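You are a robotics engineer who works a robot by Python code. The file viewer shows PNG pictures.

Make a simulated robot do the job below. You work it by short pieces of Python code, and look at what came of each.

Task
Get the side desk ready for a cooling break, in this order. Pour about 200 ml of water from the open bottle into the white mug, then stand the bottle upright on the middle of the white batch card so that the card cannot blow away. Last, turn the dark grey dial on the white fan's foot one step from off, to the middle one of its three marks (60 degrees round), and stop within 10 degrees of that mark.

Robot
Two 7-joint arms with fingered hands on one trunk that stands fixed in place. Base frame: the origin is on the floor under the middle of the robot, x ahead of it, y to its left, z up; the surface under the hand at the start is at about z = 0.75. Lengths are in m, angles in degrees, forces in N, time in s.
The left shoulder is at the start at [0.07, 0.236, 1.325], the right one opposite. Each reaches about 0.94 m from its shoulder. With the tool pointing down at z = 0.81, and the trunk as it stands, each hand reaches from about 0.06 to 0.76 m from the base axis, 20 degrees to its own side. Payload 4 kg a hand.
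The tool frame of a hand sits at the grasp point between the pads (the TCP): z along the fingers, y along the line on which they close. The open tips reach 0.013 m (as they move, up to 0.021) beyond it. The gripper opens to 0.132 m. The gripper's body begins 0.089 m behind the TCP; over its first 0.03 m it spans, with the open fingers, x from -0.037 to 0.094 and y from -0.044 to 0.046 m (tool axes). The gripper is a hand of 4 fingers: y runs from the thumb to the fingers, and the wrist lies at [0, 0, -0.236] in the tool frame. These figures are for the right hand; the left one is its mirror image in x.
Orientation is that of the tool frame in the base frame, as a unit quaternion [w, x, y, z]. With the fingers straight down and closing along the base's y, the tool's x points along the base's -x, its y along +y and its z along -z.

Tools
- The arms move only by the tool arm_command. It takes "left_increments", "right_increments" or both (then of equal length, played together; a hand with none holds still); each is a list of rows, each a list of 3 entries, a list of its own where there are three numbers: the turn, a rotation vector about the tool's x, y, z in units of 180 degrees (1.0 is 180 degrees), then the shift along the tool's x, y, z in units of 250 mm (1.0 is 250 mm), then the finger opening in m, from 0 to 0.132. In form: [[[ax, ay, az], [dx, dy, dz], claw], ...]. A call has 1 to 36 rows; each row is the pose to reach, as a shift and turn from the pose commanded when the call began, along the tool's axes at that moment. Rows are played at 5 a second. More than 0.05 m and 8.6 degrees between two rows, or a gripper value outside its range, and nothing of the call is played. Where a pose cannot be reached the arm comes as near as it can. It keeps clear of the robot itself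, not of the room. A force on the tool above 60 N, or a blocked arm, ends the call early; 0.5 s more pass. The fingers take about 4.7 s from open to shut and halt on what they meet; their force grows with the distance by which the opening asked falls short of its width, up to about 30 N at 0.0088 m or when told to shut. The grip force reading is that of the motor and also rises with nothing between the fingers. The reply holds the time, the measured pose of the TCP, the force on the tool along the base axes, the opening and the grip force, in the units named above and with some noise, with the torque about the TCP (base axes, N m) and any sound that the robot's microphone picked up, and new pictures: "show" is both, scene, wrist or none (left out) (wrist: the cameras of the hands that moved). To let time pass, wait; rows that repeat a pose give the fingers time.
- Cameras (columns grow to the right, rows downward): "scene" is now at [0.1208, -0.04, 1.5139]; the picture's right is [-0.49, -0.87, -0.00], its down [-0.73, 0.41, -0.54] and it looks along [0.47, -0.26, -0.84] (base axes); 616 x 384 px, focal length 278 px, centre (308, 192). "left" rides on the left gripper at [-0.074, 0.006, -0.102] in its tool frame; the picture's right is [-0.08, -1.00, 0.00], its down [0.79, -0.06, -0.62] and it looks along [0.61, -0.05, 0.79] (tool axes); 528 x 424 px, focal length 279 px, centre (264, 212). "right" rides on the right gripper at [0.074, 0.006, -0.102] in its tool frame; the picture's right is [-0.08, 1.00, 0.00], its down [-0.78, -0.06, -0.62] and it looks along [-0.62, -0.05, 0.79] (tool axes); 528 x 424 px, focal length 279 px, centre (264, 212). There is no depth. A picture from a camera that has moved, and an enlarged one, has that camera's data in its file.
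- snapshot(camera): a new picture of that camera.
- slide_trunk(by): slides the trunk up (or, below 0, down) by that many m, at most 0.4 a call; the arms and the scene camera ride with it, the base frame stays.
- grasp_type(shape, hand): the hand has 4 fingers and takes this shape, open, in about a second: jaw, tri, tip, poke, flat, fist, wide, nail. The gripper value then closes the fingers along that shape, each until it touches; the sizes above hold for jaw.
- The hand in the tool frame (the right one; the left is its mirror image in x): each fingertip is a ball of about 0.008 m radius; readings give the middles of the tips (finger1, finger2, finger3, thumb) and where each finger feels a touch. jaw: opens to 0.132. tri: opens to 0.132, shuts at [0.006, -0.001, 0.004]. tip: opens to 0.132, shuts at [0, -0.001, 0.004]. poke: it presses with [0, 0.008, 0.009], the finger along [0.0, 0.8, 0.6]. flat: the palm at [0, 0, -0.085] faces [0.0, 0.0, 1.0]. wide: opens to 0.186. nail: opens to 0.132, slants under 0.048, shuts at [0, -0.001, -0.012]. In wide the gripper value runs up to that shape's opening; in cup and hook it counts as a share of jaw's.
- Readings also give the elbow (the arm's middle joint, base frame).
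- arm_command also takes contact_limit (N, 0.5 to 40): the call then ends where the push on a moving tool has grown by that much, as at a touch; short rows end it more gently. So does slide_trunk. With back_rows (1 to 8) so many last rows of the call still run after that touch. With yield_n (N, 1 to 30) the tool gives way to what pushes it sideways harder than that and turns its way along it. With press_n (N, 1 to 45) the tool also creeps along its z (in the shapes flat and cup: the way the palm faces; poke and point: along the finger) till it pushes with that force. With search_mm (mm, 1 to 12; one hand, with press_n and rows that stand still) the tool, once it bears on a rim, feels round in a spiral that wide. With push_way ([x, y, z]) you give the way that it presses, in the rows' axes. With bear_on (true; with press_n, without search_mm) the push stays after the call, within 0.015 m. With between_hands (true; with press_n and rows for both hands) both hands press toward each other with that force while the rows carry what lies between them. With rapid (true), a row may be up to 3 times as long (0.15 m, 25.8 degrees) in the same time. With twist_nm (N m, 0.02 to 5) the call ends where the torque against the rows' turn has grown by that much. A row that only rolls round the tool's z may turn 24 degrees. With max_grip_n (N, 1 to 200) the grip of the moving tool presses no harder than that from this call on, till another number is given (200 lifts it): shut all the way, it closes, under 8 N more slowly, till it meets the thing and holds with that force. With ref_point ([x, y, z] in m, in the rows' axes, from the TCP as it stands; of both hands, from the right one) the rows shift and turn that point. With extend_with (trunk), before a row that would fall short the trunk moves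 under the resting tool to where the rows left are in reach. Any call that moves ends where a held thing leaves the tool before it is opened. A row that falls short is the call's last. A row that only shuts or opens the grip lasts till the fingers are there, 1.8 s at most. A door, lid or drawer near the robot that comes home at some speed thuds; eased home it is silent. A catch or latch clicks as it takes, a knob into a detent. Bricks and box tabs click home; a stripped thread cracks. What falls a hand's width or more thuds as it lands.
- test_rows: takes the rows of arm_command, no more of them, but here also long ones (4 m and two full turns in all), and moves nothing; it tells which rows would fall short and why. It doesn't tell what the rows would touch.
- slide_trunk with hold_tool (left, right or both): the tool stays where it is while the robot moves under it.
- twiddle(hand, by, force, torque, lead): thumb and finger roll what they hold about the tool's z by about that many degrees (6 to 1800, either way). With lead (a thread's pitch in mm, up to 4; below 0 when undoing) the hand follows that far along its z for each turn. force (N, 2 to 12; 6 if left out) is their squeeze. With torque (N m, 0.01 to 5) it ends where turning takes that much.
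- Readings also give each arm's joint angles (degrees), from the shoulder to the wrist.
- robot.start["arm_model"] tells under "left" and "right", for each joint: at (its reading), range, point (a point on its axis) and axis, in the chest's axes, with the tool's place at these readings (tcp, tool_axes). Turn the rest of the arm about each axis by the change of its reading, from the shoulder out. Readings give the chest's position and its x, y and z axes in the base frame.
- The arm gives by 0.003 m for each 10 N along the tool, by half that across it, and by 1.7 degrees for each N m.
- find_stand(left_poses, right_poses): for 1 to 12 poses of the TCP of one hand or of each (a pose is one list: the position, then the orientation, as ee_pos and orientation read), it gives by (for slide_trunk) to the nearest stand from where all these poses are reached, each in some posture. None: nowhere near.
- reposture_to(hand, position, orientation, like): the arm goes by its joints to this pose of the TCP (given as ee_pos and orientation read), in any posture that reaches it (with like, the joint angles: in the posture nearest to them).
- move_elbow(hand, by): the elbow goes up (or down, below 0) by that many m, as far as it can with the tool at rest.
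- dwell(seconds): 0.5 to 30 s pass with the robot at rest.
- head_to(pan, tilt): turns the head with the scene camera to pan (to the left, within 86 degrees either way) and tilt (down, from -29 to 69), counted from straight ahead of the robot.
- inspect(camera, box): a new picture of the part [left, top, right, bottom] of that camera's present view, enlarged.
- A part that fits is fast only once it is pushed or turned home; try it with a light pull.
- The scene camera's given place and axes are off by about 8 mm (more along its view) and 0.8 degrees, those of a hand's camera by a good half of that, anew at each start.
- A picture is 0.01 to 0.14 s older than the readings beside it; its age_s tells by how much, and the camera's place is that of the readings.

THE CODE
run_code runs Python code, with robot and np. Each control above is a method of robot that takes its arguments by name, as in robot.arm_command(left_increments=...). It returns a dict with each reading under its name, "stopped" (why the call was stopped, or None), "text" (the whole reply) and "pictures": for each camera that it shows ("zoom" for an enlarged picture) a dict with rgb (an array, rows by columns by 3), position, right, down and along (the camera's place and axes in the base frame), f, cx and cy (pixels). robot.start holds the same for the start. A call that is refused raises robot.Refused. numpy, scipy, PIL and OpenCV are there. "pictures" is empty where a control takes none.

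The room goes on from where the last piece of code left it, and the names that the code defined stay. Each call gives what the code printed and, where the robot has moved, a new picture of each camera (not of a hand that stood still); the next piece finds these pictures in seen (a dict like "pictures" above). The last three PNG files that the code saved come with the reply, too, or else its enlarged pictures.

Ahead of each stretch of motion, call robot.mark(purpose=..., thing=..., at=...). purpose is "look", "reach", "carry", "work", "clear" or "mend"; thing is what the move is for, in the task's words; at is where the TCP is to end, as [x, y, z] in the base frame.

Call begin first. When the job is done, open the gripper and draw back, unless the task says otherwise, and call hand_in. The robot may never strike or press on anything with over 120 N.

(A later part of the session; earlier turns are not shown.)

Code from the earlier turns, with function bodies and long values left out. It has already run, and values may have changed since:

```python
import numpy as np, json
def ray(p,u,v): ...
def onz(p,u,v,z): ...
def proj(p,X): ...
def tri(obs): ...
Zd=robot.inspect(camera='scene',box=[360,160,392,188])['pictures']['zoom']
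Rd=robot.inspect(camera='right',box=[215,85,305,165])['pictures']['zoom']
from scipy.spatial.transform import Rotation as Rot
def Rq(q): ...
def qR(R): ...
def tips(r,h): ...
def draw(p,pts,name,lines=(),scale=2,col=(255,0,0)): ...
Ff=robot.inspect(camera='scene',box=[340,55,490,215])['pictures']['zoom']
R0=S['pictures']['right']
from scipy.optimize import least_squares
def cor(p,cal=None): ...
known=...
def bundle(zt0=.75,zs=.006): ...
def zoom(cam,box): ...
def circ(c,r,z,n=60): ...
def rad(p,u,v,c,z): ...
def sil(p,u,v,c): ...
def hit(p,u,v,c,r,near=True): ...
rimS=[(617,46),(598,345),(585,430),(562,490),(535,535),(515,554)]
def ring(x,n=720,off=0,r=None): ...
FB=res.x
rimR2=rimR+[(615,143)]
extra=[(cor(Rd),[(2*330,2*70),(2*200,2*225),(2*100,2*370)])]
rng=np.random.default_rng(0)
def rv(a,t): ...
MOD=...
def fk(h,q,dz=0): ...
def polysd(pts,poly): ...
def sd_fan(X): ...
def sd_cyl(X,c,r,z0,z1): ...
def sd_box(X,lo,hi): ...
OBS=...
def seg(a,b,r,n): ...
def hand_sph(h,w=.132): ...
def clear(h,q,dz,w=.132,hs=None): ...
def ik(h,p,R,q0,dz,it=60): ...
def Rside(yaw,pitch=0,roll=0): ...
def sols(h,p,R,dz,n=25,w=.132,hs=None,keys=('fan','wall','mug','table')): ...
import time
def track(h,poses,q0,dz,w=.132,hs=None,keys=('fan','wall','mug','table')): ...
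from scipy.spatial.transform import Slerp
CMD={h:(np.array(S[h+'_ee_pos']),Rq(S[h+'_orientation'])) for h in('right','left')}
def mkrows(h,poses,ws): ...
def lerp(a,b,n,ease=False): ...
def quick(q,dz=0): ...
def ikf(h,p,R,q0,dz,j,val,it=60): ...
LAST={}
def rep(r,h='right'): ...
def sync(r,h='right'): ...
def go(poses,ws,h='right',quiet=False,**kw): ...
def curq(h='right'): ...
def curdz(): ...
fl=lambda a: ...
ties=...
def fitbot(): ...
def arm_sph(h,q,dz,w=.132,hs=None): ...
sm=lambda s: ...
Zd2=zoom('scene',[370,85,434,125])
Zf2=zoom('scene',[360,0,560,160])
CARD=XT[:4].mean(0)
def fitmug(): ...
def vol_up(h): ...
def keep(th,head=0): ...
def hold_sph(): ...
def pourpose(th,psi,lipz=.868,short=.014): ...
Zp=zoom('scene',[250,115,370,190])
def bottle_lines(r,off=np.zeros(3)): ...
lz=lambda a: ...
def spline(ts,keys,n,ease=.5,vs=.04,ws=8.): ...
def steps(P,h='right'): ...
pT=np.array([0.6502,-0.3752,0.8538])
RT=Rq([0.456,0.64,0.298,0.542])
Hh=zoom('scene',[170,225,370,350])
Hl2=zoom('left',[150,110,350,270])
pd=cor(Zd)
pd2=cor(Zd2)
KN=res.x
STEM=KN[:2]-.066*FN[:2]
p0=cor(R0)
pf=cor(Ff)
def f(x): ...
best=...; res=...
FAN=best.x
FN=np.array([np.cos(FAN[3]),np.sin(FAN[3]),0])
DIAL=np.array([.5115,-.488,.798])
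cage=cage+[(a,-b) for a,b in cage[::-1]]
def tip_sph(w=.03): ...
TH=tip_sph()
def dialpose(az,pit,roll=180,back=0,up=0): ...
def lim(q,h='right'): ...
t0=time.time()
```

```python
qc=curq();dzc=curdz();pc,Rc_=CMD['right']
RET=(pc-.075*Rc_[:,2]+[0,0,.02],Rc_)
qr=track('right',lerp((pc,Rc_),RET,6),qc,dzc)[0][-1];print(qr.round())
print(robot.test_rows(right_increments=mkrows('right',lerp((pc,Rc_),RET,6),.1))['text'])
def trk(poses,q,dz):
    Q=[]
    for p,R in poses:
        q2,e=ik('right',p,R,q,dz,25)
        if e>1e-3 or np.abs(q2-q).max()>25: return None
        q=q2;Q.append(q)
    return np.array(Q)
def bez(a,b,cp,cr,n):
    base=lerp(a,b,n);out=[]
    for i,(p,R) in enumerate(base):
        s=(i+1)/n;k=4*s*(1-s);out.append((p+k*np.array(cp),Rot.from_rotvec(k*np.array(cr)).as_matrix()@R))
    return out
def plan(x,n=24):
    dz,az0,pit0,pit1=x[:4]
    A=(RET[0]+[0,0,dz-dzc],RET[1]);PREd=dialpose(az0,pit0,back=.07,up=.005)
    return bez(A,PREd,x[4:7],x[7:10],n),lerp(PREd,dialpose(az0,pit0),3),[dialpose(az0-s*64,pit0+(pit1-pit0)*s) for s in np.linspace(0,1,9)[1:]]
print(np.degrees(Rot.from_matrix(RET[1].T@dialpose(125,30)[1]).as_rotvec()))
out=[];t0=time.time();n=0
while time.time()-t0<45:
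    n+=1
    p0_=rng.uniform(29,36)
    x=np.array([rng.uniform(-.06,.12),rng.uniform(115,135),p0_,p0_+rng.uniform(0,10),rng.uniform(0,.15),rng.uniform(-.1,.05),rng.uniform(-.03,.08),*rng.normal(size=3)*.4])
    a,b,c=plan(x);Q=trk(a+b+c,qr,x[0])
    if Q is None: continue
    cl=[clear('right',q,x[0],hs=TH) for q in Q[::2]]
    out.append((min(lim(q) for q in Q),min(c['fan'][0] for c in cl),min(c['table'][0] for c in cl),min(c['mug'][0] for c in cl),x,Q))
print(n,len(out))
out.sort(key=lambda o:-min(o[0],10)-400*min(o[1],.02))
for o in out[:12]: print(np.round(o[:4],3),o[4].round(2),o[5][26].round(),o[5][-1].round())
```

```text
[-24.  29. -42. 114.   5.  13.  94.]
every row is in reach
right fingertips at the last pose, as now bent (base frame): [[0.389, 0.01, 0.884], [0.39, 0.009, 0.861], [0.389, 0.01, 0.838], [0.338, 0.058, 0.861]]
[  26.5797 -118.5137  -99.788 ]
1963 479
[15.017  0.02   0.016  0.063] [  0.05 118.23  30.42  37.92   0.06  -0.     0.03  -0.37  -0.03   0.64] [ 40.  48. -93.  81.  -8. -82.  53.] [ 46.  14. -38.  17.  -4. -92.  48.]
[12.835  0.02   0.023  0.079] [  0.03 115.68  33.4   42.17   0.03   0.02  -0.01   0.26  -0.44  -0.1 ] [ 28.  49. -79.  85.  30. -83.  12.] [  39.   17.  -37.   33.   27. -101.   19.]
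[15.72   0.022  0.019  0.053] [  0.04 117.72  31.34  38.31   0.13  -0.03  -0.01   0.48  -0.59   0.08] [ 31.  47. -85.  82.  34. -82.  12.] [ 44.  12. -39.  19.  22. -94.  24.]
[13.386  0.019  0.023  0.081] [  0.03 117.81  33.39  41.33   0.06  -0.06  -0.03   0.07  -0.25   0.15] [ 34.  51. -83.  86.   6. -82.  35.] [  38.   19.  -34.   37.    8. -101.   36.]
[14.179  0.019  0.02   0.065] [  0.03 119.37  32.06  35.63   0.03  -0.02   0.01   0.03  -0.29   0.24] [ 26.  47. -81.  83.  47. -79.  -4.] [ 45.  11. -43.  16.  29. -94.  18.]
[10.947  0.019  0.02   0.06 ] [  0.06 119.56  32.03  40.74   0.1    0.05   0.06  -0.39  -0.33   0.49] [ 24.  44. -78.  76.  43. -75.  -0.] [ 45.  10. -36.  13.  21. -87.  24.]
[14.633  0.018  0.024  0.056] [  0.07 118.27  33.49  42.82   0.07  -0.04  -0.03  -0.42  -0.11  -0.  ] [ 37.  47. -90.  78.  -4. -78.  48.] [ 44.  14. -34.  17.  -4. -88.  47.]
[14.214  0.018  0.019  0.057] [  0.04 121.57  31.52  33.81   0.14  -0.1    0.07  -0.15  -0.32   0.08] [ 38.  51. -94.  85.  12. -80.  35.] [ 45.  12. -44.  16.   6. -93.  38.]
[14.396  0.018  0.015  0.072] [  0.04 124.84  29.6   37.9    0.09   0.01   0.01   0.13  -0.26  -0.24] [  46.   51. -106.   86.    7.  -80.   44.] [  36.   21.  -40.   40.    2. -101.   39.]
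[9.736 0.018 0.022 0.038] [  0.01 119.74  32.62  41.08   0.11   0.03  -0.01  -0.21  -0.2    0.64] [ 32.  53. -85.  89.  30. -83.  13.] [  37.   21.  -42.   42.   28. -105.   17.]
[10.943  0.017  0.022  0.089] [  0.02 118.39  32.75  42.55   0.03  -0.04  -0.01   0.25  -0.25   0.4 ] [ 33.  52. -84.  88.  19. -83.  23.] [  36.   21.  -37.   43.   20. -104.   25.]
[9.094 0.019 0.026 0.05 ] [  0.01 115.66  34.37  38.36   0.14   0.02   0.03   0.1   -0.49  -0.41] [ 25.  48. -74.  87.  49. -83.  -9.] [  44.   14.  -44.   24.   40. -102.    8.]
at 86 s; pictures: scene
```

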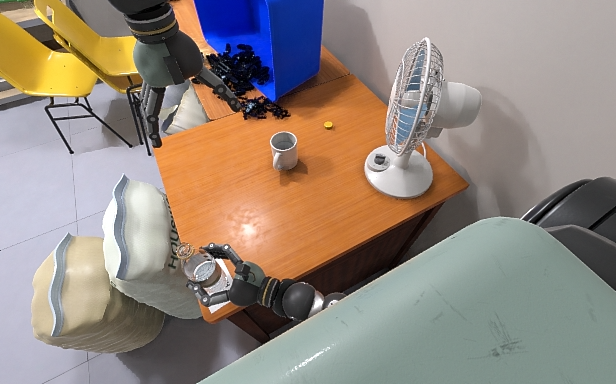

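```python
OBS['bottle']=lambda X:sd_cyl(X,[.409,.081],.033,.75,.966)
out=[];t0=time.time()
while time.time()-t0<40:
    x=np.array([rng.uniform(.02,.05),121,32,38,rng.uniform(0,.08),rng.uniform(-.06,.02),rng.uniform(-.01,.04),*rng.normal(size=3)*.3])
    a,b,c=plan(x);Q=trk(a+b+c,qr,x[0])
    if Q is None: continue
    XL,rL=arm_sph('left',curq('left'),x[0]);af=[];al=[];hf=[];ob=[]
    for q in Q[::2]:
        X,rr_=arm_sph('right',q,x[0],hs=TH);d=sd_fan(X)-rr_;af.append(d[:19].min());hf.append(d[19:].min())
        al.append((np.linalg.norm(XL[:,None]-X[None],axis=2)-rL[:,None]-rr_[None]).min());ob.append(min((OBS[k](X)-rr_).min() for k in('mug','bottle')))
    out.append((min(lim(q) for q in Q),min(af),min(hf),min(al),min(ob),x,Q,np.argmin(af)))
out.sort(key=lambda o:-min(o[0],13)-400*min(o[1],.05)+2*np.linalg.norm(o[5][7:]))
for o in out[:8]: print(np.round(o[:5],3),o[7],o[5].round(3),o[6][26].round(),o[6][-1].round())
for o in out[:3]:
    x=o[5];a,b,c=plan(x,18);sh=np.array([0,0,x[0]-dzc])
    print(robot.test_rows(right_increments=mkrows('right',[RET]+[(p-sh,R) for p,R in a+b+c],.1))['text'][:300])
```

```text
[15.907  0.05   0.018  0.218  0.037] 15 [  0.038 121.     32.     38.      0.008  -0.049  -0.009  -0.034  -0.26
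  -0.084] [ 26.  48. -81.  82.  45. -77.  -2.] [ 41.  13. -43.  24.  33. -96.  13.]
[17.118  0.054  0.018  0.193  0.027] 15 [  0.041 121.     32.     38.      0.069  -0.014  -0.009  -0.166  -0.281
  -0.014] [ 24.  46. -78.  81.  49. -76.  -7.] [ 42.  12. -42.  20.  34. -94.  13.]
[15.995  0.053  0.018  0.192  0.031] 15 [  0.049 121.     32.     38.      0.048  -0.029   0.001  -0.258  -0.226
   0.073] [ 25.  46. -80.  80.  44. -76.  -1.] [ 43.  11. -41.  18.  28. -92.  18.]
[16.832  0.052  0.018  0.195  0.037] 15 [  0.049 121.     32.     38.      0.022  -0.051   0.032   0.213  -0.348
   0.078] [ 26.  47. -81.  80.  43. -76.   1.] [ 43.  12. -41.  19.  27. -92.  19.]
[14.161  0.051  0.018  0.174  0.03 ] 15 [  0.028 121.     32.     38.      0.057  -0.015   0.012  -0.166  -0.247
   0.321] [ 25.  47. -79.  84.  51. -77.  -9.] [ 41.  14. -45.  25.  40. -98.   7.]
[15.845  0.056  0.018  0.199  0.033] 15 [  0.036 121.     32.     38.      0.038  -0.02   -0.007  -0.023  -0.207
   0.404] [ 23.  46. -76.  81.  52. -75. -12.] [ 42.  12. -42.  21.  37. -94.   9.]
[16.26   0.055  0.018  0.19   0.03 ] 5 [  0.038 121.     32.     38.      0.065  -0.023  -0.      0.118  -0.317
   0.324] [ 23.  46. -76.  81.  52. -75. -11.] [ 43.  12. -42.  20.  36. -94.  10.]
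[17.111  0.051  0.018  0.212  0.038] 15 [  0.044 121.     32.     38.      0.009  -0.055   0.018   0.289  -0.371
   0.026] [ 26.  47. -81.  81.  44. -77.  -0.] [ 42.  13. -42.  22.  30. -94.  16.]
every row is in reach
right fingertips at the last pose, as now bent (base frame): [[0.549, -0.497, 0.686], [0.542, -0.509, 0.704], [0.533, -0.521, 0.722], [0.483, -0.469, 0.705]]
every row is in reach
right fingertips at the last pose, as now bent (base frame): [[0.549, -0.497, 0.683], [0.542, -0.509, 0.702], [0.533, -0.521, 0.72], [0.483, -0.469, 0.702]]
every row is in reach
right fingertips at the last pose, as now bent (base frame): [[0.549, -0.497, 0.675], [0.542, -0.509, 0.694], [0.533, -0.521, 0.712], [0.483, -0.469, 0.694]]
at 86 s; pictures: scene
```

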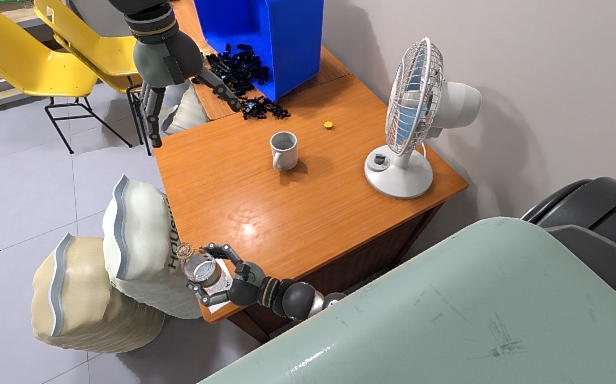

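```python
XP=out[0][5].copy()
RET=(pc-.08*Rc_[:,2]+[0,0,.02],Rc_)
robot.mark(purpose='clear',thing='bottle',at=fl(RET[0]))
P=[(pc,Rc_)]*2+lerp((pc,Rc_),RET,7,True)
r=go(P,[.07,.09]+list(np.linspace(.095,.12,7)))
assert not r['stopped']
robot.mark(purpose='reach',thing="dark grey dial on the fan's foot",at=fl(dialpose(121,32)[0]))
r=robot.slide_trunk(by=float(XP[0]-curdz()));rep(r)
r=robot.grasp_type(shape='tip',hand='right');rep(r);sync(r);print(r['right_fingertips'])
Zc4=zoom('scene',[150,225,350,350]);Lc4=zoom('left',[110,60,310,220])
draw(cor(Zc4),[CARD],'a.png',[circ(CARD,.031,.756)]);draw(cor(Lc4),[CARD],'b.png',[circ(CARD,.031,.756)])
```

```text
t 89.5 stopped None pos [0.3575, 0.0279, 0.8616] q [-25.6, 29.8, -41.6, 115.2, 4.9, 12.9, 93.8] F [0.0, -0.5, 0.3] M [-0.03, 0.02, 0.01] w 0.1162 grip 0.0 elbow [-0.045, -0.3897, 0.9742] chest [0.0032, -0.0014, 1.2654]
t 91.2 stopped None pos [0.3576, 0.0278, 0.9572] q [-25.2, 30.1, -42.2, 115.0, 5.4, 13.0, 94.1] F [0.2, -0.5, 0.3] M [0.0, 0.01, 0.03] w 0.1185 grip 0.1 elbow [-0.0411, -0.3904, 1.0698] chest [0.003, -0.001, 1.3624]
t 92.1 stopped None pos [0.3571, 0.0276, 0.9575] q [-25.2, 30.1, -42.2, 115.0, 5.5, 13.0, 94.0] F [0.9, -0.2, 0.3] M [0.01, 0.02, 0.02] w 0.1314 grip 0.0 elbow [-0.0414, -0.3889, 1.0698] chest [0.0026, -0.0011, 1.3624]
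[[0.0241, 0.0999, -0.0102], [-0.0001, 0.0734, 0.0056], [-0.0231, 0.0996, -0.0091], [-0.0001, -0.0758, 0.0032]]
at 92 s; pictures: scene, right, left, a.png, b.png
```

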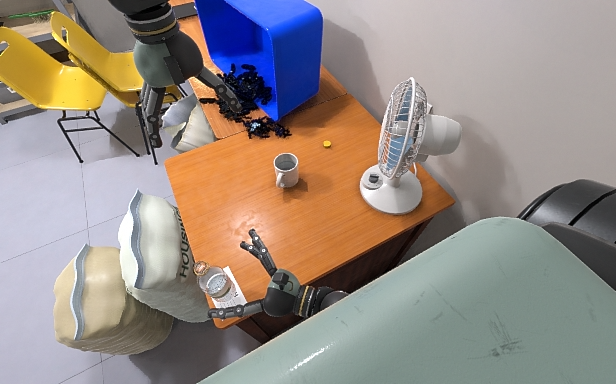

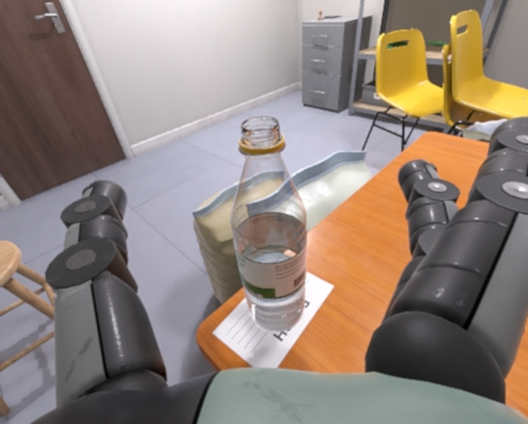

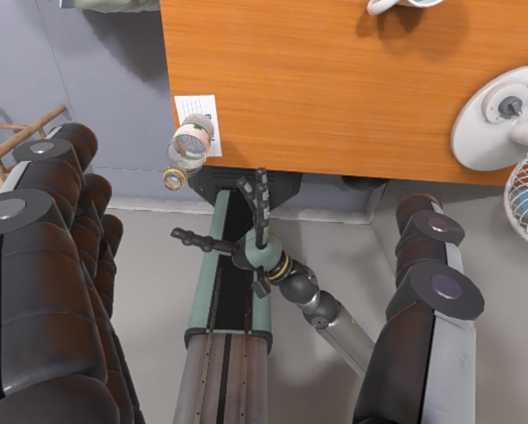

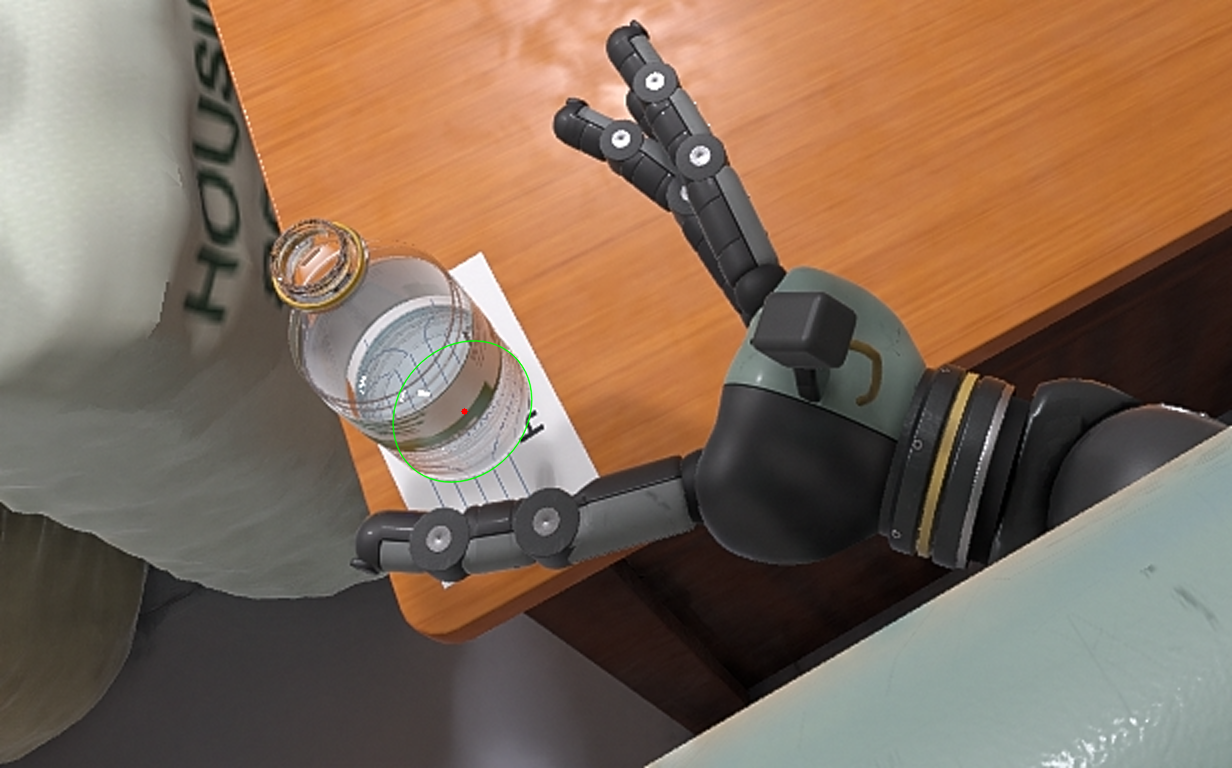

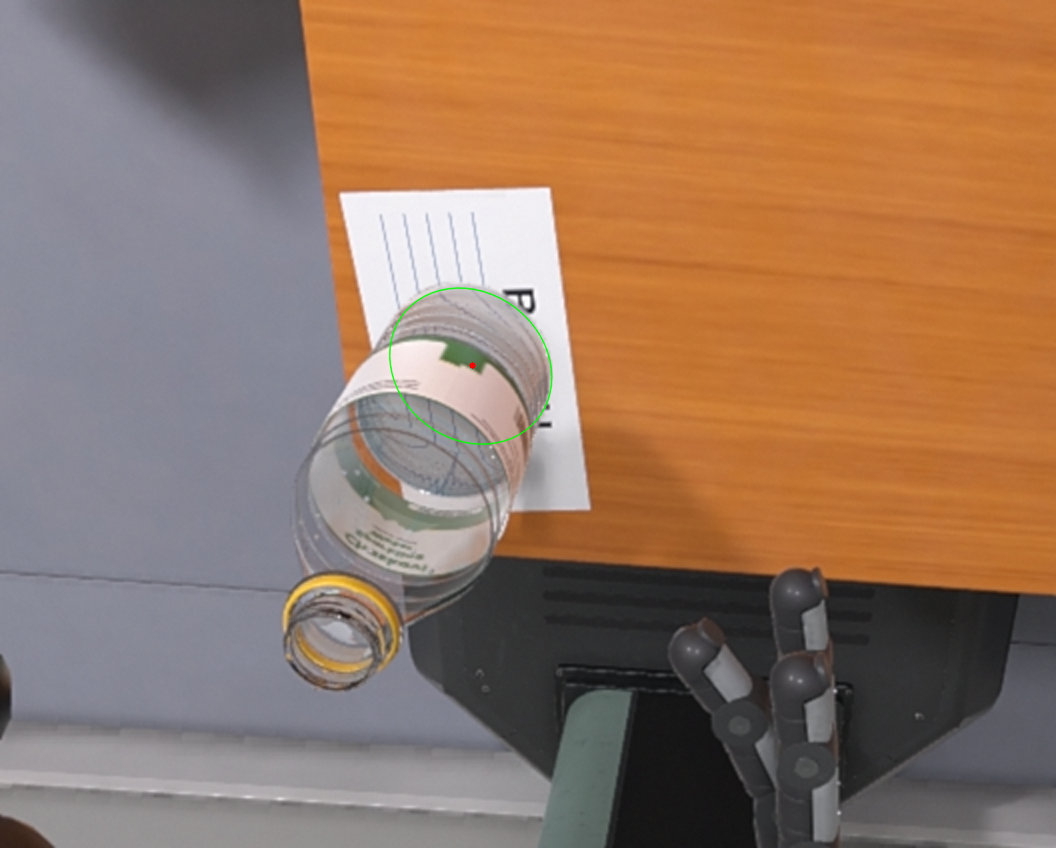

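```python
Ld2=zoom('left',[468,80,528,128])
PREd=dialpose(121,32,back=.07,up=.005)
def bez2(a,b,cp,cr,n):
    i=np.arange(n)+.5;v=np.minimum(1,np.minimum(i,n-i)/(n*.17));u=np.cumsum(v)/v.sum();u[-1]=1
    sl=Slerp([0,1],Rot.from_matrix([a[1],b[1]]))
    return [(a[0]+(b[0]-a[0])*s+4*s*(1-s)*np.array(cp),Rot.from_rotvec(4*s*(1-s)*np.array(cr)).as_matrix()@sl(s).as_matrix()) for s in u]
P=bez2(CMD['right'],PREd,XP[4:7],XP[7:10],30);print(steps(P))
ws=list(np.interp(np.arange(30),[0,20],[.128,.052]))
Q=trk(P,curq(),curdz());mins={}
for q,w in zip(Q,ws):
    hs=tip_sph(min(.132,w+.01))
    for k,v in clear('right',q,curdz(),hs=hs).items():
        if k not in mins or v[0]<mins[k][0]: mins[k]=v
print(mins,Q[-1].round())
rest=lerp(PREd,dialpose(121,32),2)+[dialpose(121-s*64,32+6*s) for s in(.25,.5,.75,1)]
tt=robot.test_rows(right_increments=mkrows('right',P+rest,.05))['text'];print(tt)
if tt.startswith('every') and min(v[0] for v in mins.values())>.025:
    r=go(P,ws);print(CMD['right'][0],r['right_fingertips'])
    Rd3=zoom('right',[180,120,350,256]);Ld3=zoom('left',[408,50,528,146]);Zd3=zoom('scene',[320,145,420,207])
    Lk=[circ(DIAL,.0156,.7885),circ(DIAL,.0145,.8045),circ(DIAL,.0345,.7875)]
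    draw(cor(Rd3),tips(r,'right'),'a.png',Lk);draw(cor(Ld3),tips(r,'right'),'b.png',Lk);draw(cor(Zd3),tips(r,'right'),'c.png',Lk)
```

```text
(np.float64(0.02587375631018452), np.float64(6.5992179993650595))
{'fan': (0.04, 63), 'table': (0.062, 61), 'wall': (0.143, 7), 'mug': (0.098, 48), 'base': (0.051, 34), 'cap': (0.186, 41), 'bin': (0.352, 41), 'bottle': (0.055, 34)} [  46.   49. -112.   96.   56.  -94.    2.]
every row is in reach
right fingertips at the last pose, as now bent (base frame): [[0.611, -0.521, 0.79], [0.575, -0.529, 0.799], [0.594, -0.545, 0.826], [0.45, -0.446, 0.8]]
t 99.2 stopped None pos [0.4819, -0.434, 0.8431] q [47.7, 48.7, -114.1, 96.6, 57.2, -95.1, 2.8] F [-1.0, -0.3, 0.1] M [0.03, 0.01, 0.02] w 0.0524 grip 0.0 elbow [0.2477, -0.4806, 1.1833] chest [0.0053, -0.002, 1.3616]
[ 0.4792 -0.4342  0.8422] [[0.0229, 0.1031, -0.0128], [0.0003, 0.0335, 0.0056], [-0.0234, 0.1018, -0.011], [0.0002, -0.0366, 0.0037]]
at 99 s; pictures: scene, right, a.png, b.png, c.png
```

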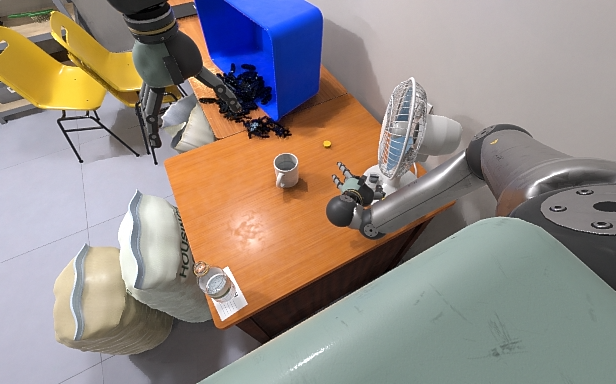

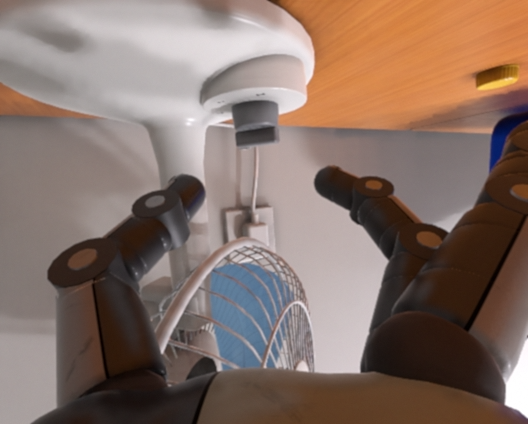

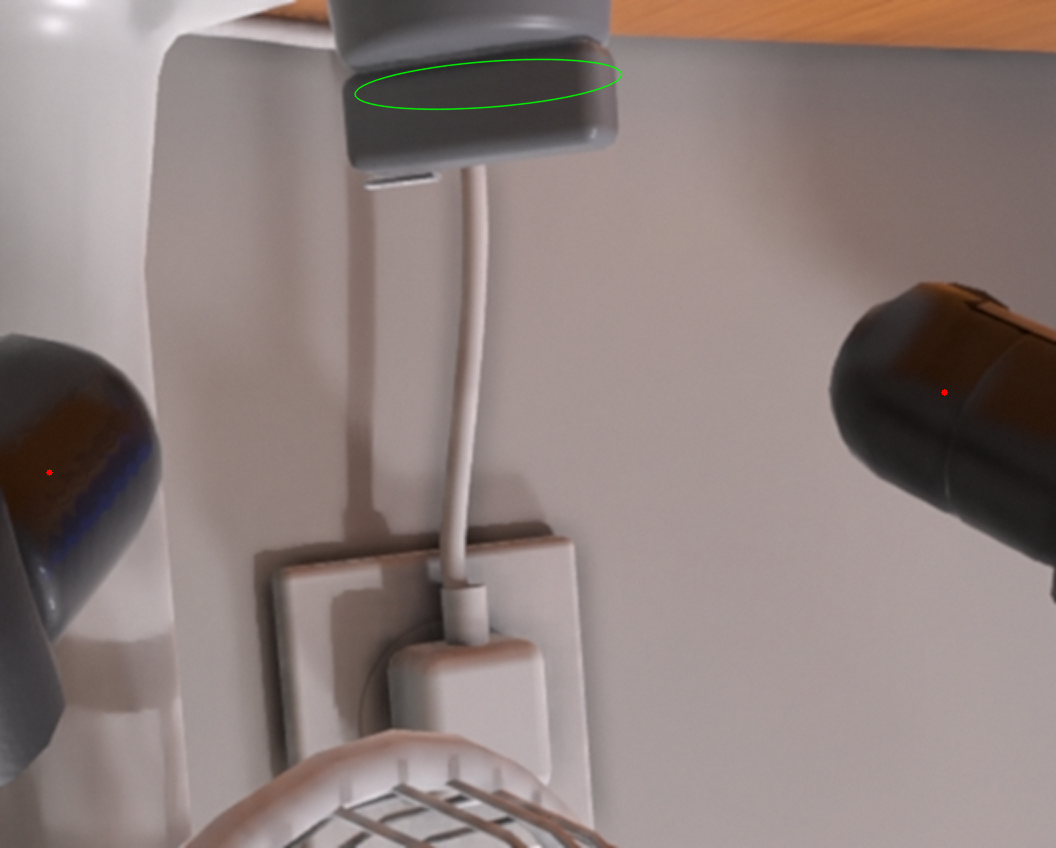

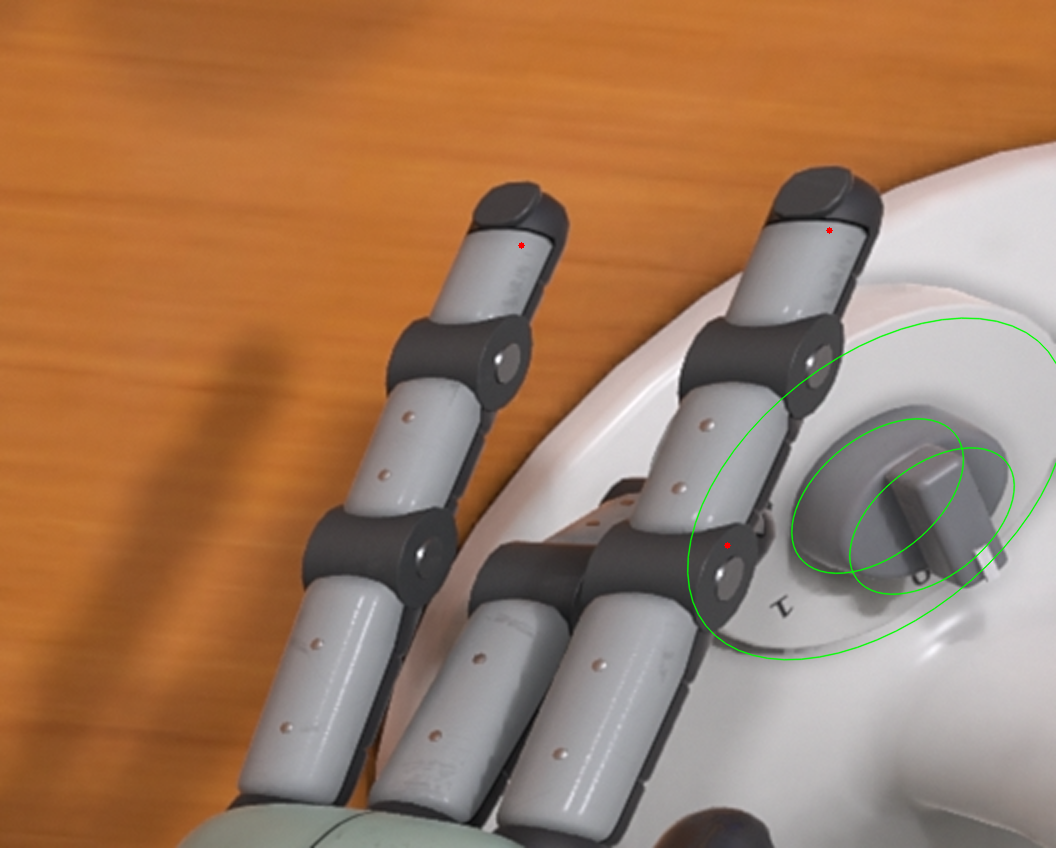

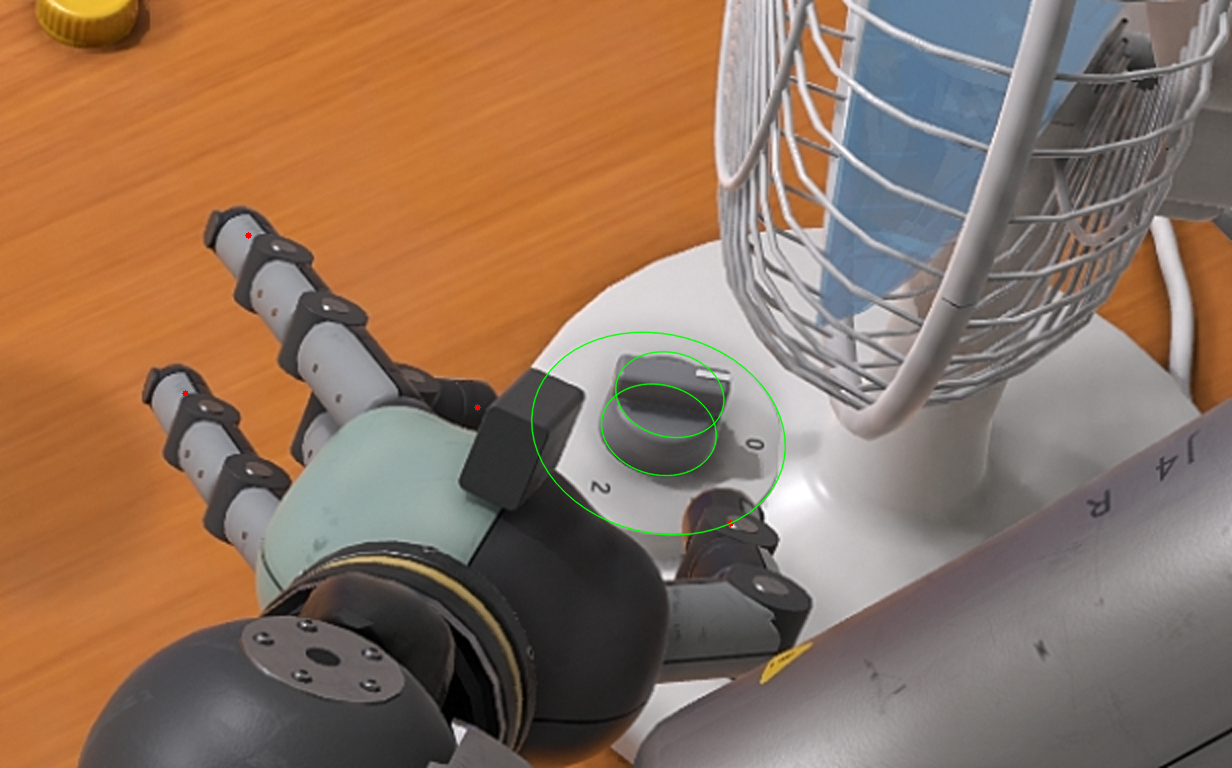

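```python
rP=LAST['r'];tp=tips(rP,'right')
Rd4=zoom('right',[180,35,330,155]);Zd4=zoom('scene',[345,165,385,190])
known+=[(Rd3,tp[1],940/2,390/2,5),(Rd3,tp[3],45/2,452/2,5),(Ld3,tp[0],524/2,228/2,3),(Ld3,tp[2],833/2,214/2,3),(Zd3,tp[1],470/2,402/2,3),(Zd3,tp[3],716/2,518/2,3)]
ties[7][0].extend([(Rd3,436/2,177/2,4),(Ld3,980/2,548/2,2.5),(Zd3,697/2,372/2,2)])
ties+=[([(Rd3,368/2,186/2,4),(Ld3,995/2,580/2,2.5),(Zd3,730/2,376/2,2),(Zd,383,112,4),(Zd2,665/2,303/2,4)],False)]
ties[5][0].append((Ld3,782/2,606/2,2.5));ties[4][0].append((Zd3,600/2,488/2,2));ties[6][0].append((Zd3,755/2,443/2,2))
ZT,XT=bundle();print(XT[4:8],XT[-1])
def tool(p,pos,R):
    q=dict(p);q['position']=R.T@(p['position']-pos)
    for k in('right','down','along'): q[k]=R.T@p[k]
    return q
tA=tool(cor(Zp),pT,RT);tB=tool(cor(Zd3),np.array(rP['right_ee_pos']),Rq(rP['right_orientation']))
print(tri([(tA,1050/2,417/2),(tB,537/2,369/2)]),tri([(tA,1076/2,478/2),(tB,492/2,410/2)]),tri([(tA,1082/2,497/2),(tB,538/2,430/2)]))
draw(cor(Rd4),[],'a.png',Lk);draw(cor(Zd4),[],'b.png')
```

```text
scene [-0.0034  0.0026 -0.0015] [ 0.9893 -0.9962 -0.5244]
right [-0.0011  0.004  -0.0068] [-0.1871  0.4751  0.4617]
left [ 0.0022  0.0005 -0.0036] [ 0.3635 -0.0855 -0.1067]
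zt 0.752561714602134 cost 30.16061917042421 174 2.0152426246786037
[[ 0.5023 -0.4632  0.7878]
 [ 0.4852 -0.4842  0.787 ]
 [ 0.4943 -0.5088  0.788 ]
 [ 0.5076 -0.4931  0.8141]] [ 0.5022 -0.5001  0.8142]
(array([-0.0554,  0.0058, -0.1032]), [np.float64(0.00015288012893760252), np.float64(0.00015288012893760255)]) (array([-0.0525,  0.008 , -0.129 ]), [np.float64(0.0006453947363854315), np.float64(0.000645394736385419)]) (array([-0.0557, -0.0004, -0.1308]), [np.float64(0.004100279429127696), np.float64(0.004100279429127649)])
at 99 s; pictures: a.png, b.png
```

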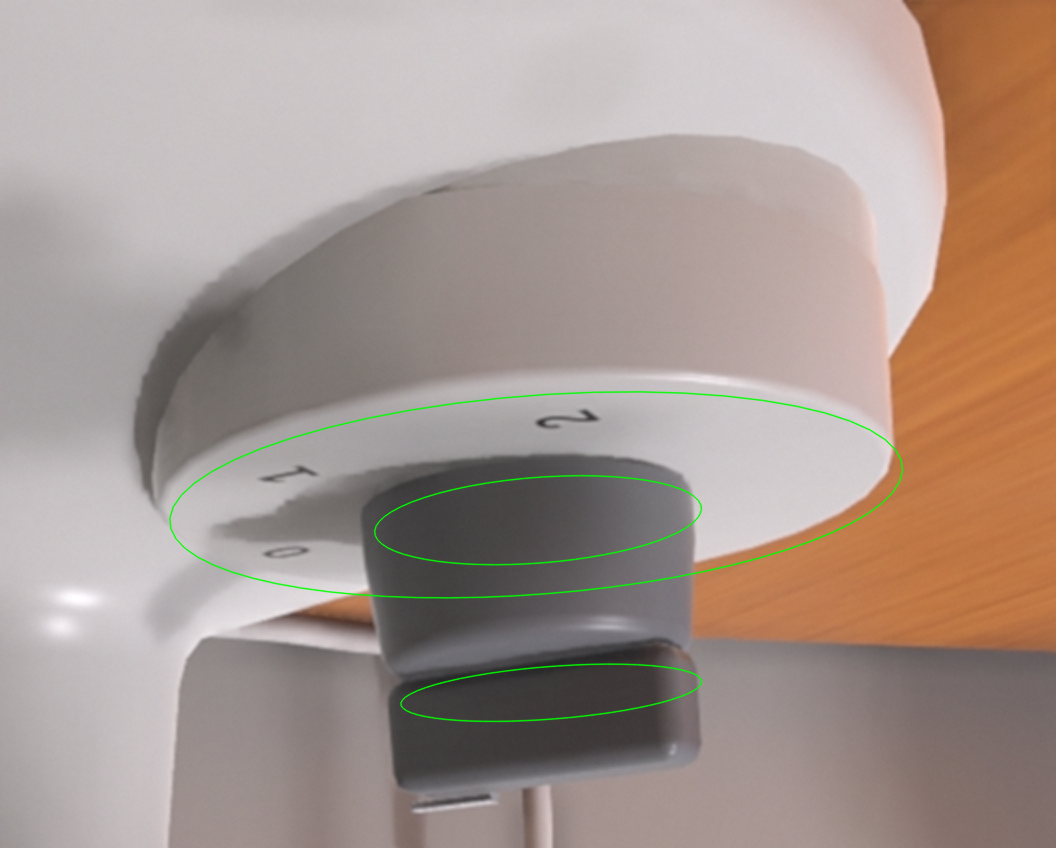

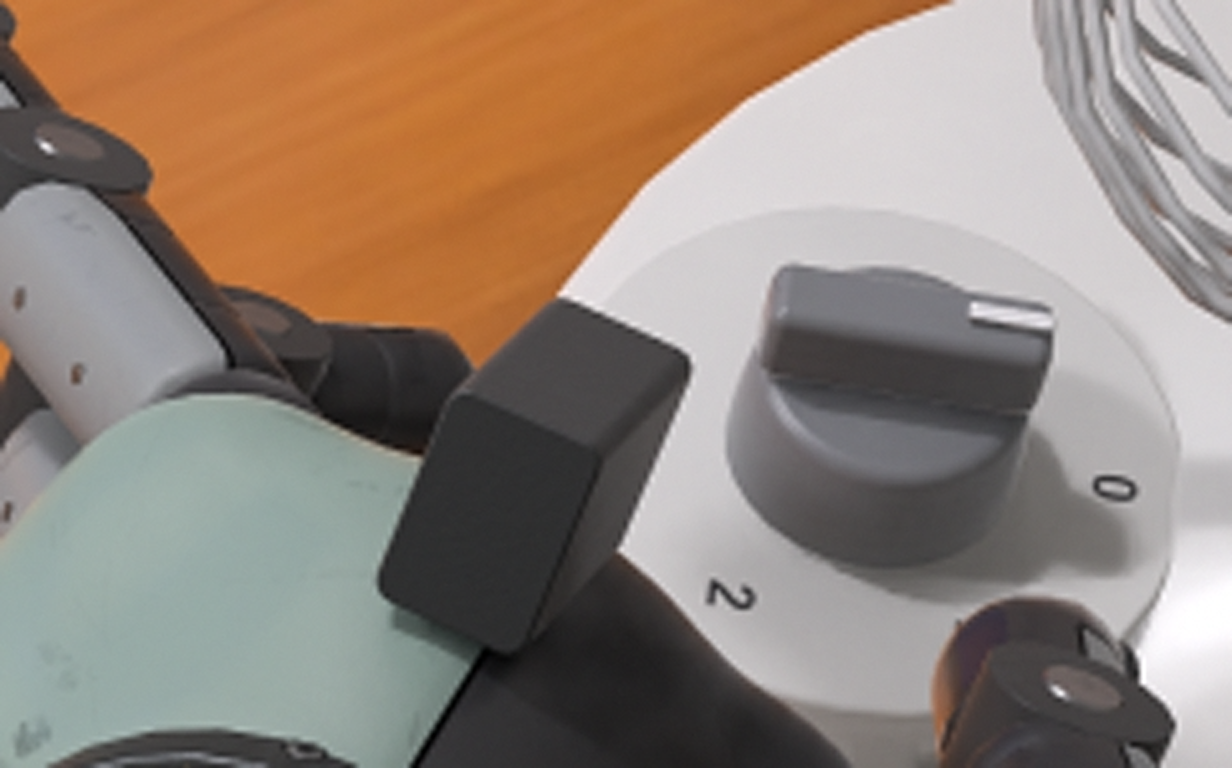

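```python
a4=cor(Rd4);z4=cor(Zd4);l3=cor(Ld3)
def f(x):
    c=x[:2];rb,rt,zb=x[2:]
    r=[sil(a4,u/2,v/2,c)[0]-rb for u,v in[(362,520),(694,500)]]+[sil(a4,u/2,v/2,c)[0]-rt for u,v in[(378,640),(692,630)]]
    r+=[.3*(rad(a4,u/2,v/2,c,zb)-rb) for u,v in[(540,454),(440,470),(640,460)]]
    r+=[.5*(rad(z4,u/2,v/2,c,zb)-rb) for u,v in[(727,440),(770,525),(885,567),(975,540),(1018,480)]]
    r+=[.3*(rad(l3,u/2,v/2,c,zb)-rb) for u,v in[(793,520),(830,450),(915,405),(825,568)]]
    return np.array(r)*1000
res=least_squares(f,[.51,-.49,.0156,.015,.787]);print(res.x,res.fun.round(1));KN=res.x
print('top edge',hit(a4,540/2,628/2,KN,.0148),'bar bottom',sil(a4,392/2,682/2,KN),sil(a4,690/2,648/2,KN),'bar top',sil(a4,400/2,790/2,KN))
N={n:tri([(a4,u/2,v/2),(z4,s/2,t/2)])[0] for n,u,v,s,t in[('2',567,420,731,597),('0',286,552,1114,488)]};N['1']=tri([(a4,144,237),(l3,391,303)])[0]
for n,X in N.items(): print(n,X,np.degrees(np.arctan2(X[1]-KN[1],X[0]-KN[0])))
DIAL=np.array([KN[0],KN[1],.7965])
sync(rP)
for az0,p0_,p1_ in((121,32,38),(119,31,38)):
    P=lerp(CMD['right'],dialpose(az0,p0_),6)+[dialpose(az0-s*63,p0_+(p1_-p0_)*s) for s in np.linspace(0,1,11)[1:]]
    Q=trk(P,curq(),curdz())
    for i,q in enumerate(Q):
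        hs=tip_sph(.05 if i<6 else .03);X,rr_=arm_sph('right',q,curdz(),hs=hs);c=clear('right',q,curdz(),hs=hs)
        if i>3: print(q.round(),round((sd_fan(X)-rr_)[:19].min(),3),c['fan'],c['table'],c['base'],c['mug'],c['cap'])
```

```text
[ 0.511  -0.4889  0.0158  0.0151  0.7866] [-0.   0.1  0.2 -0.2  0.2 -0.1  0.1  0.2  0.1 -0.2 -0.3 -0.1 -0.2 -0.2
  0.1  0.3]
top edge [ 0.5043 -0.4758  0.8011] bar bottom (np.float64(0.014282423232979798), np.float64(0.802292975929769)) (np.float64(0.014582755260240103), np.float64(0.8012362709006816)) bar top (np.float64(0.01439416979025003), np.float64(0.8124941540931291))
2 [ 0.502  -0.4635  0.7871] 109.47637095899091
0 [ 0.4941 -0.5089  0.7869] -130.1451279686743
1 [ 0.4854 -0.4845  0.7865] 170.11432966201824
[ 28.  48. -85.  85.  48. -80.  -3.] 0.07 (0.02, 63) (0.026, 61) (0.009, 34) (0.137, 48) (0.138, 41)
[ 26.  48. -81.  82.  45. -77.  -2.] 0.066 (0.018, 63) (0.019, 61) (0.002, 34) (0.142, 48) (0.13, 41)
[ 26.  45. -77.  80.  44. -82.  -2.] 0.061 (0.022, 63) (0.02, 61) (0.002, 34) (0.146, 48) (0.124, 41)
[ 26.  42. -74.  77.  44. -86.  -1.] 0.056 (0.027, 63) (0.021, 61) (0.002, 34) (0.136, 59) (0.117, 48)
[ 26.  39. -71.  73.  43. -90.  -0.] 0.053 (0.03, 63) (0.023, 61) (0.002, 34) (0.12, 59) (0.111, 48)
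[ 27.  35. -67.  68.  43. -93.   0.] 0.052 (0.033, 63) (0.024, 61) (0.002, 34) (0.106, 59) (0.106, 48)
[ 28.  32. -64.  63.  42. -95.   1.] 0.05 (0.035, 63) (0.026, 61) (0.002, 34) (0.094, 59) (0.104, 48)
[ 30.  29. -61.  58.  42. -97.   2.] 0.051 (0.038, 63) (0.027, 61) (0.002, 34) (0.084, 60) (0.104, 48)
[ 31.  25. -57.  52.  41. -99.   3.] 0.054 (0.039, 63) (0.027, 48) (0.002, 34) (0.078, 60) (0.105, 48)
[ 33.  22. -53.  45.  40. -99.   5.] 0.057 (0.041, 63) (0.028, 48) (0.002, 34) (0.076, 60) (0.109, 48)
[ 36.  18. -49.  36.  38. -98.   8.] 0.063 (0.042, 63) (0.028, 48) (0.002, 34) (0.075, 60) (0.115, 48)
[ 40.  14. -44.  26.  34. -96.  12.] 0.072 (0.042, 63) (0.028, 48) (0.003, 34) (0.074, 60) (0.123, 47)
[ 29.  47. -87.  83.  50. -81.  -3.] 0.068 (0.023, 63) (0.024, 61) (0.009, 34) (0.138, 48) (0.136, 41)
[ 27.  46. -83.  81.  47. -79.  -2.] 0.066 (0.021, 63) (0.016, 61) (0.002, 34) (0.144, 48) (0.128, 41)
[ 27.  43. -79.  78.  46. -84.  -1.] 0.06 (0.026, 63) (0.018, 61) (0.002, 34) (0.147, 59) (0.122, 48)
[ 27.  40. -75.  74.  45. -88.  -1.] 0.056 (0.03, 63) (0.02, 61) (0.002, 34) (0.129, 59) (0.115, 48)
[ 27.  37. -71.  71.  44. -91.  -0.] 0.054 (0.033, 63) (0.021, 61) (0.002, 34) (0.114, 59) (0.109, 48)
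[ 28.  34. -68.  66.  44. -94.   0.] 0.052 (0.035, 63) (0.023, 61) (0.002, 34) (0.1, 59) (0.105, 48)
[ 29.  31. -64.  61.  43. -96.   1.] 0.051 (0.037, 63) (0.025, 61) (0.002, 34) (0.088, 59) (0.103, 48)
[ 30.  27. -60.  55.  42. -98.   2.] 0.054 (0.039, 63) (0.026, 61) (0.002, 34) (0.08, 60) (0.104, 48)
[ 32.  24. -56.  49.  41. -99.   3.] 0.057 (0.041, 63) (0.027, 48) (0.002, 34) (0.075, 60) (0.107, 48)
[ 35.  20. -52.  41.  40. -99.   5.] 0.061 (0.042, 63) (0.028, 48) (0.002, 34) (0.075, 60) (0.111, 48)
[ 38.  17. -47.  32.  37. -98.   8.] 0.067 (0.042, 63) (0.028, 48) (0.003, 34) (0.073, 60) (0.118, 48)
[ 42.  13. -42.  21.  32. -95.  14.] 0.076 (0.042, 63) (0.028, 48) (0.004, 34) (0.074, 60) (0.124, 47)
at 99 s; pictures: none, as the robot has not moved
```

```python
DIAL=np.array([.511,-.4889,.797]);AZ0=120
D0=dialpose(AZ0,32)
robot.mark(purpose='reach',thing="dark grey dial on the fan's foot",at=fl(D0[0]))
r=go(lerp(CMD['right'],D0,10,True),list(np.linspace(.051,.044,10)),contact_limit=4)
print(D0[0],tips(r,'right'),(tips(r,'right')[1]+tips(r,'right')[3])/2,np.degrees(Rot.from_matrix(D0[1].T@Rq(r['right_orientation'])).as_rotvec()))
Rd5=zoom('right',[160,110,360,270]);Zd5=zoom('scene',[330,150,420,206])
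Lk=[circ(DIAL,.0158,.7866),circ(DIAL,.0145,.802)]
draw(cor(Rd5),tips(r,'right'),'a.png',Lk);draw(cor(Zd5),tips(r,'right'),'b.png',Lk)
```

```text
t 102.8 stopped None pos [0.5092, -0.4841, 0.8007] q [27.2, 48.2, -83.3, 83.7, 45.8, -78.8, -1.0] F [-0.2, -0.5, 0.2] M [0.04, -0.01, 0.01] w 0.0444 grip 0.1 elbow [0.1897, -0.4746, 1.1383] chest [0.0051, -0.0022, 1.3616]
[ 0.5093 -0.486   0.7991] [[ 0.5845 -0.4161  0.7872]
 [ 0.5369 -0.474   0.7981]
 [ 0.5961 -0.4386  0.8248]
 [ 0.4835 -0.5027  0.7994]] [ 0.5102 -0.4883  0.7987] [-0.409   0.1968 -0.024 ]
at 103 s; pictures: scene, right, a.png, b.png
```

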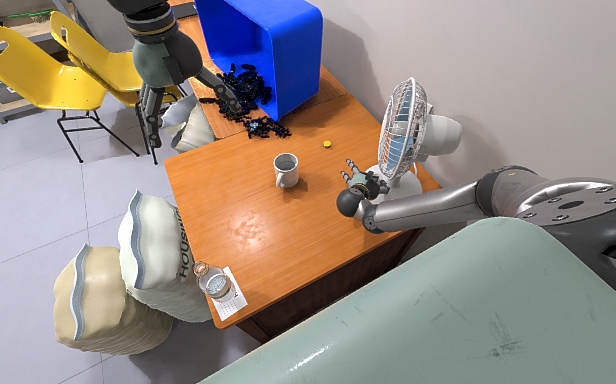

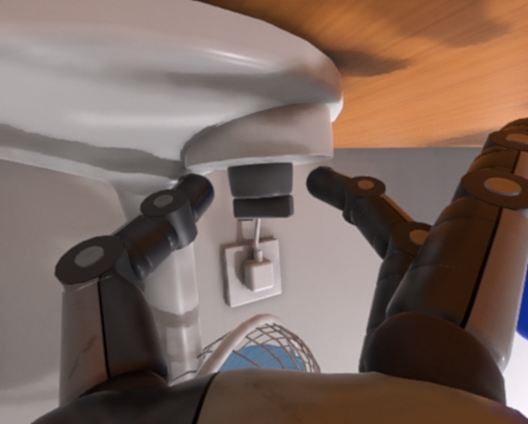

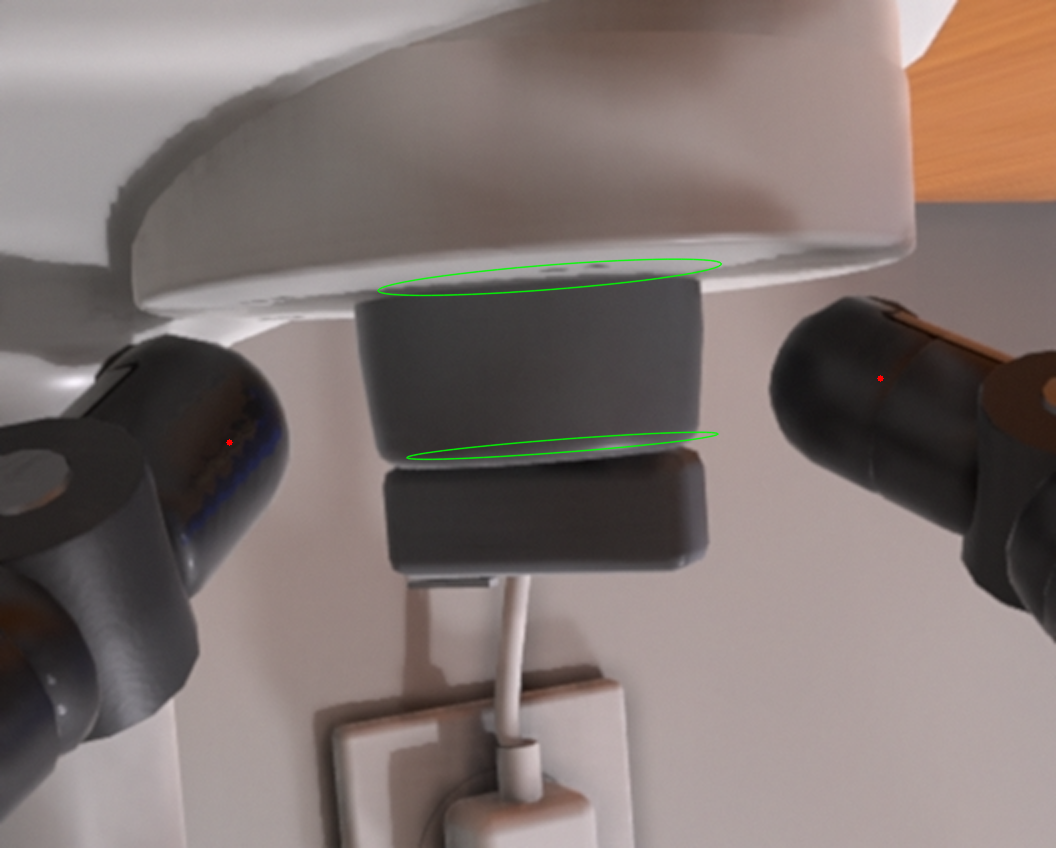

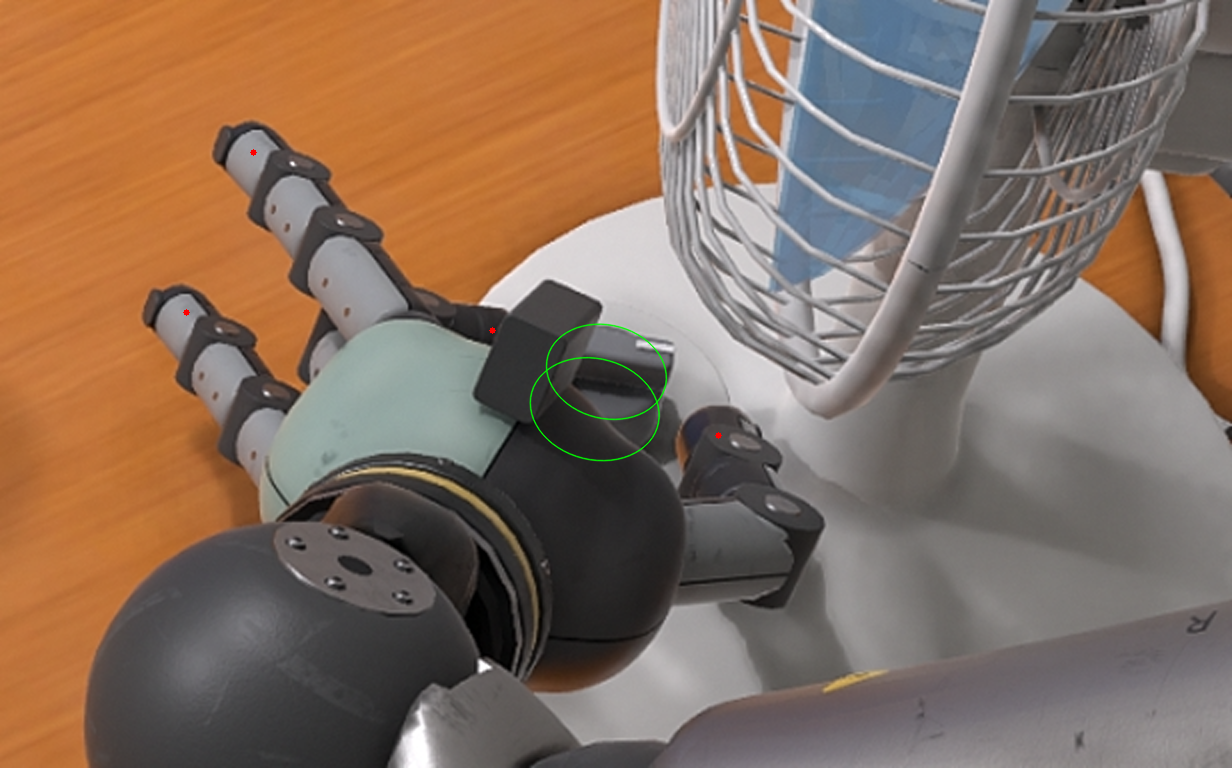

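```python
sync(r);pc,Rc_=CMD['right']
fw=np.array([np.cos(np.radians(AZ0-180)),np.sin(np.radians(AZ0-180)),0])
D1=(pc+.001*fw+[0,0,-.0013]+.0004*Rc_[:,1],Rc_)
r=go([D1]*5,[.040,.035,.028,.015,.015],max_grip_n=14)
print(r['text'][r['text'].find('right_ee'):])
Rd6=zoom('right',[160,110,360,270]);draw(cor(Rd6),tips(r,'right'),'a.png',Lk)
```

```text
t 105.7 stopped None pos [0.5104, -0.4862, 0.7973] q [26.7, 48.0, -82.3, 83.1, 45.1, -78.2, -0.9] F [1.2, 2.2, 1.3] M [0.0, -0.03, -0.01] w 0.0273 grip 14.2 elbow [0.1884, -0.4734, 1.1368] chest [0.005, -0.0017, 1.3616]
right_ee_pos: [0.5104, -0.4862, 0.7973]
right_orientation: [0.42, 0.436, 0.759, -0.239]
right_force: [1.2, 2.2, 1.3]
right_mean force: [-0.18, 0.6, 0.26]
right_moment: [0.0, -0.03, -0.01]
right_width: 0.0273
right_gripper_force: 14.2
right_shape: tip
right_fingertips: [[0.0232, 0.0796, 0.0026], [-0.0011, 0.0189, 0.0041], [-0.022, 0.0767, 0.0042], [0.0007, -0.0221, 0.003]]
right_touch: [-, [-0.0001, 0.015, 0.0046], -, [0.0009, -0.0165, 0.0048]]
right_joint angles: [26.7, 48.0, -82.3, 83.1, 45.1, -78.2, -0.9]
right_elbow: [0.1884, -0.4734, 1.1368]
right joints allow a turn about the tool's z of: [260.0, -310.0]
trunk travel left (down, up): [-0.842, 0.098]
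chest position: [0.005, -0.0017, 1.3616]
chest axes: [[1.0, 0.0001, -0.0032], [-0.0001, 1.0, 0.0013], [0.0032, -0.0013, 1.0]]
head pan, tilt: [-29.2, 57.0]
at 106 s; pictures: scene, right, a.png
```

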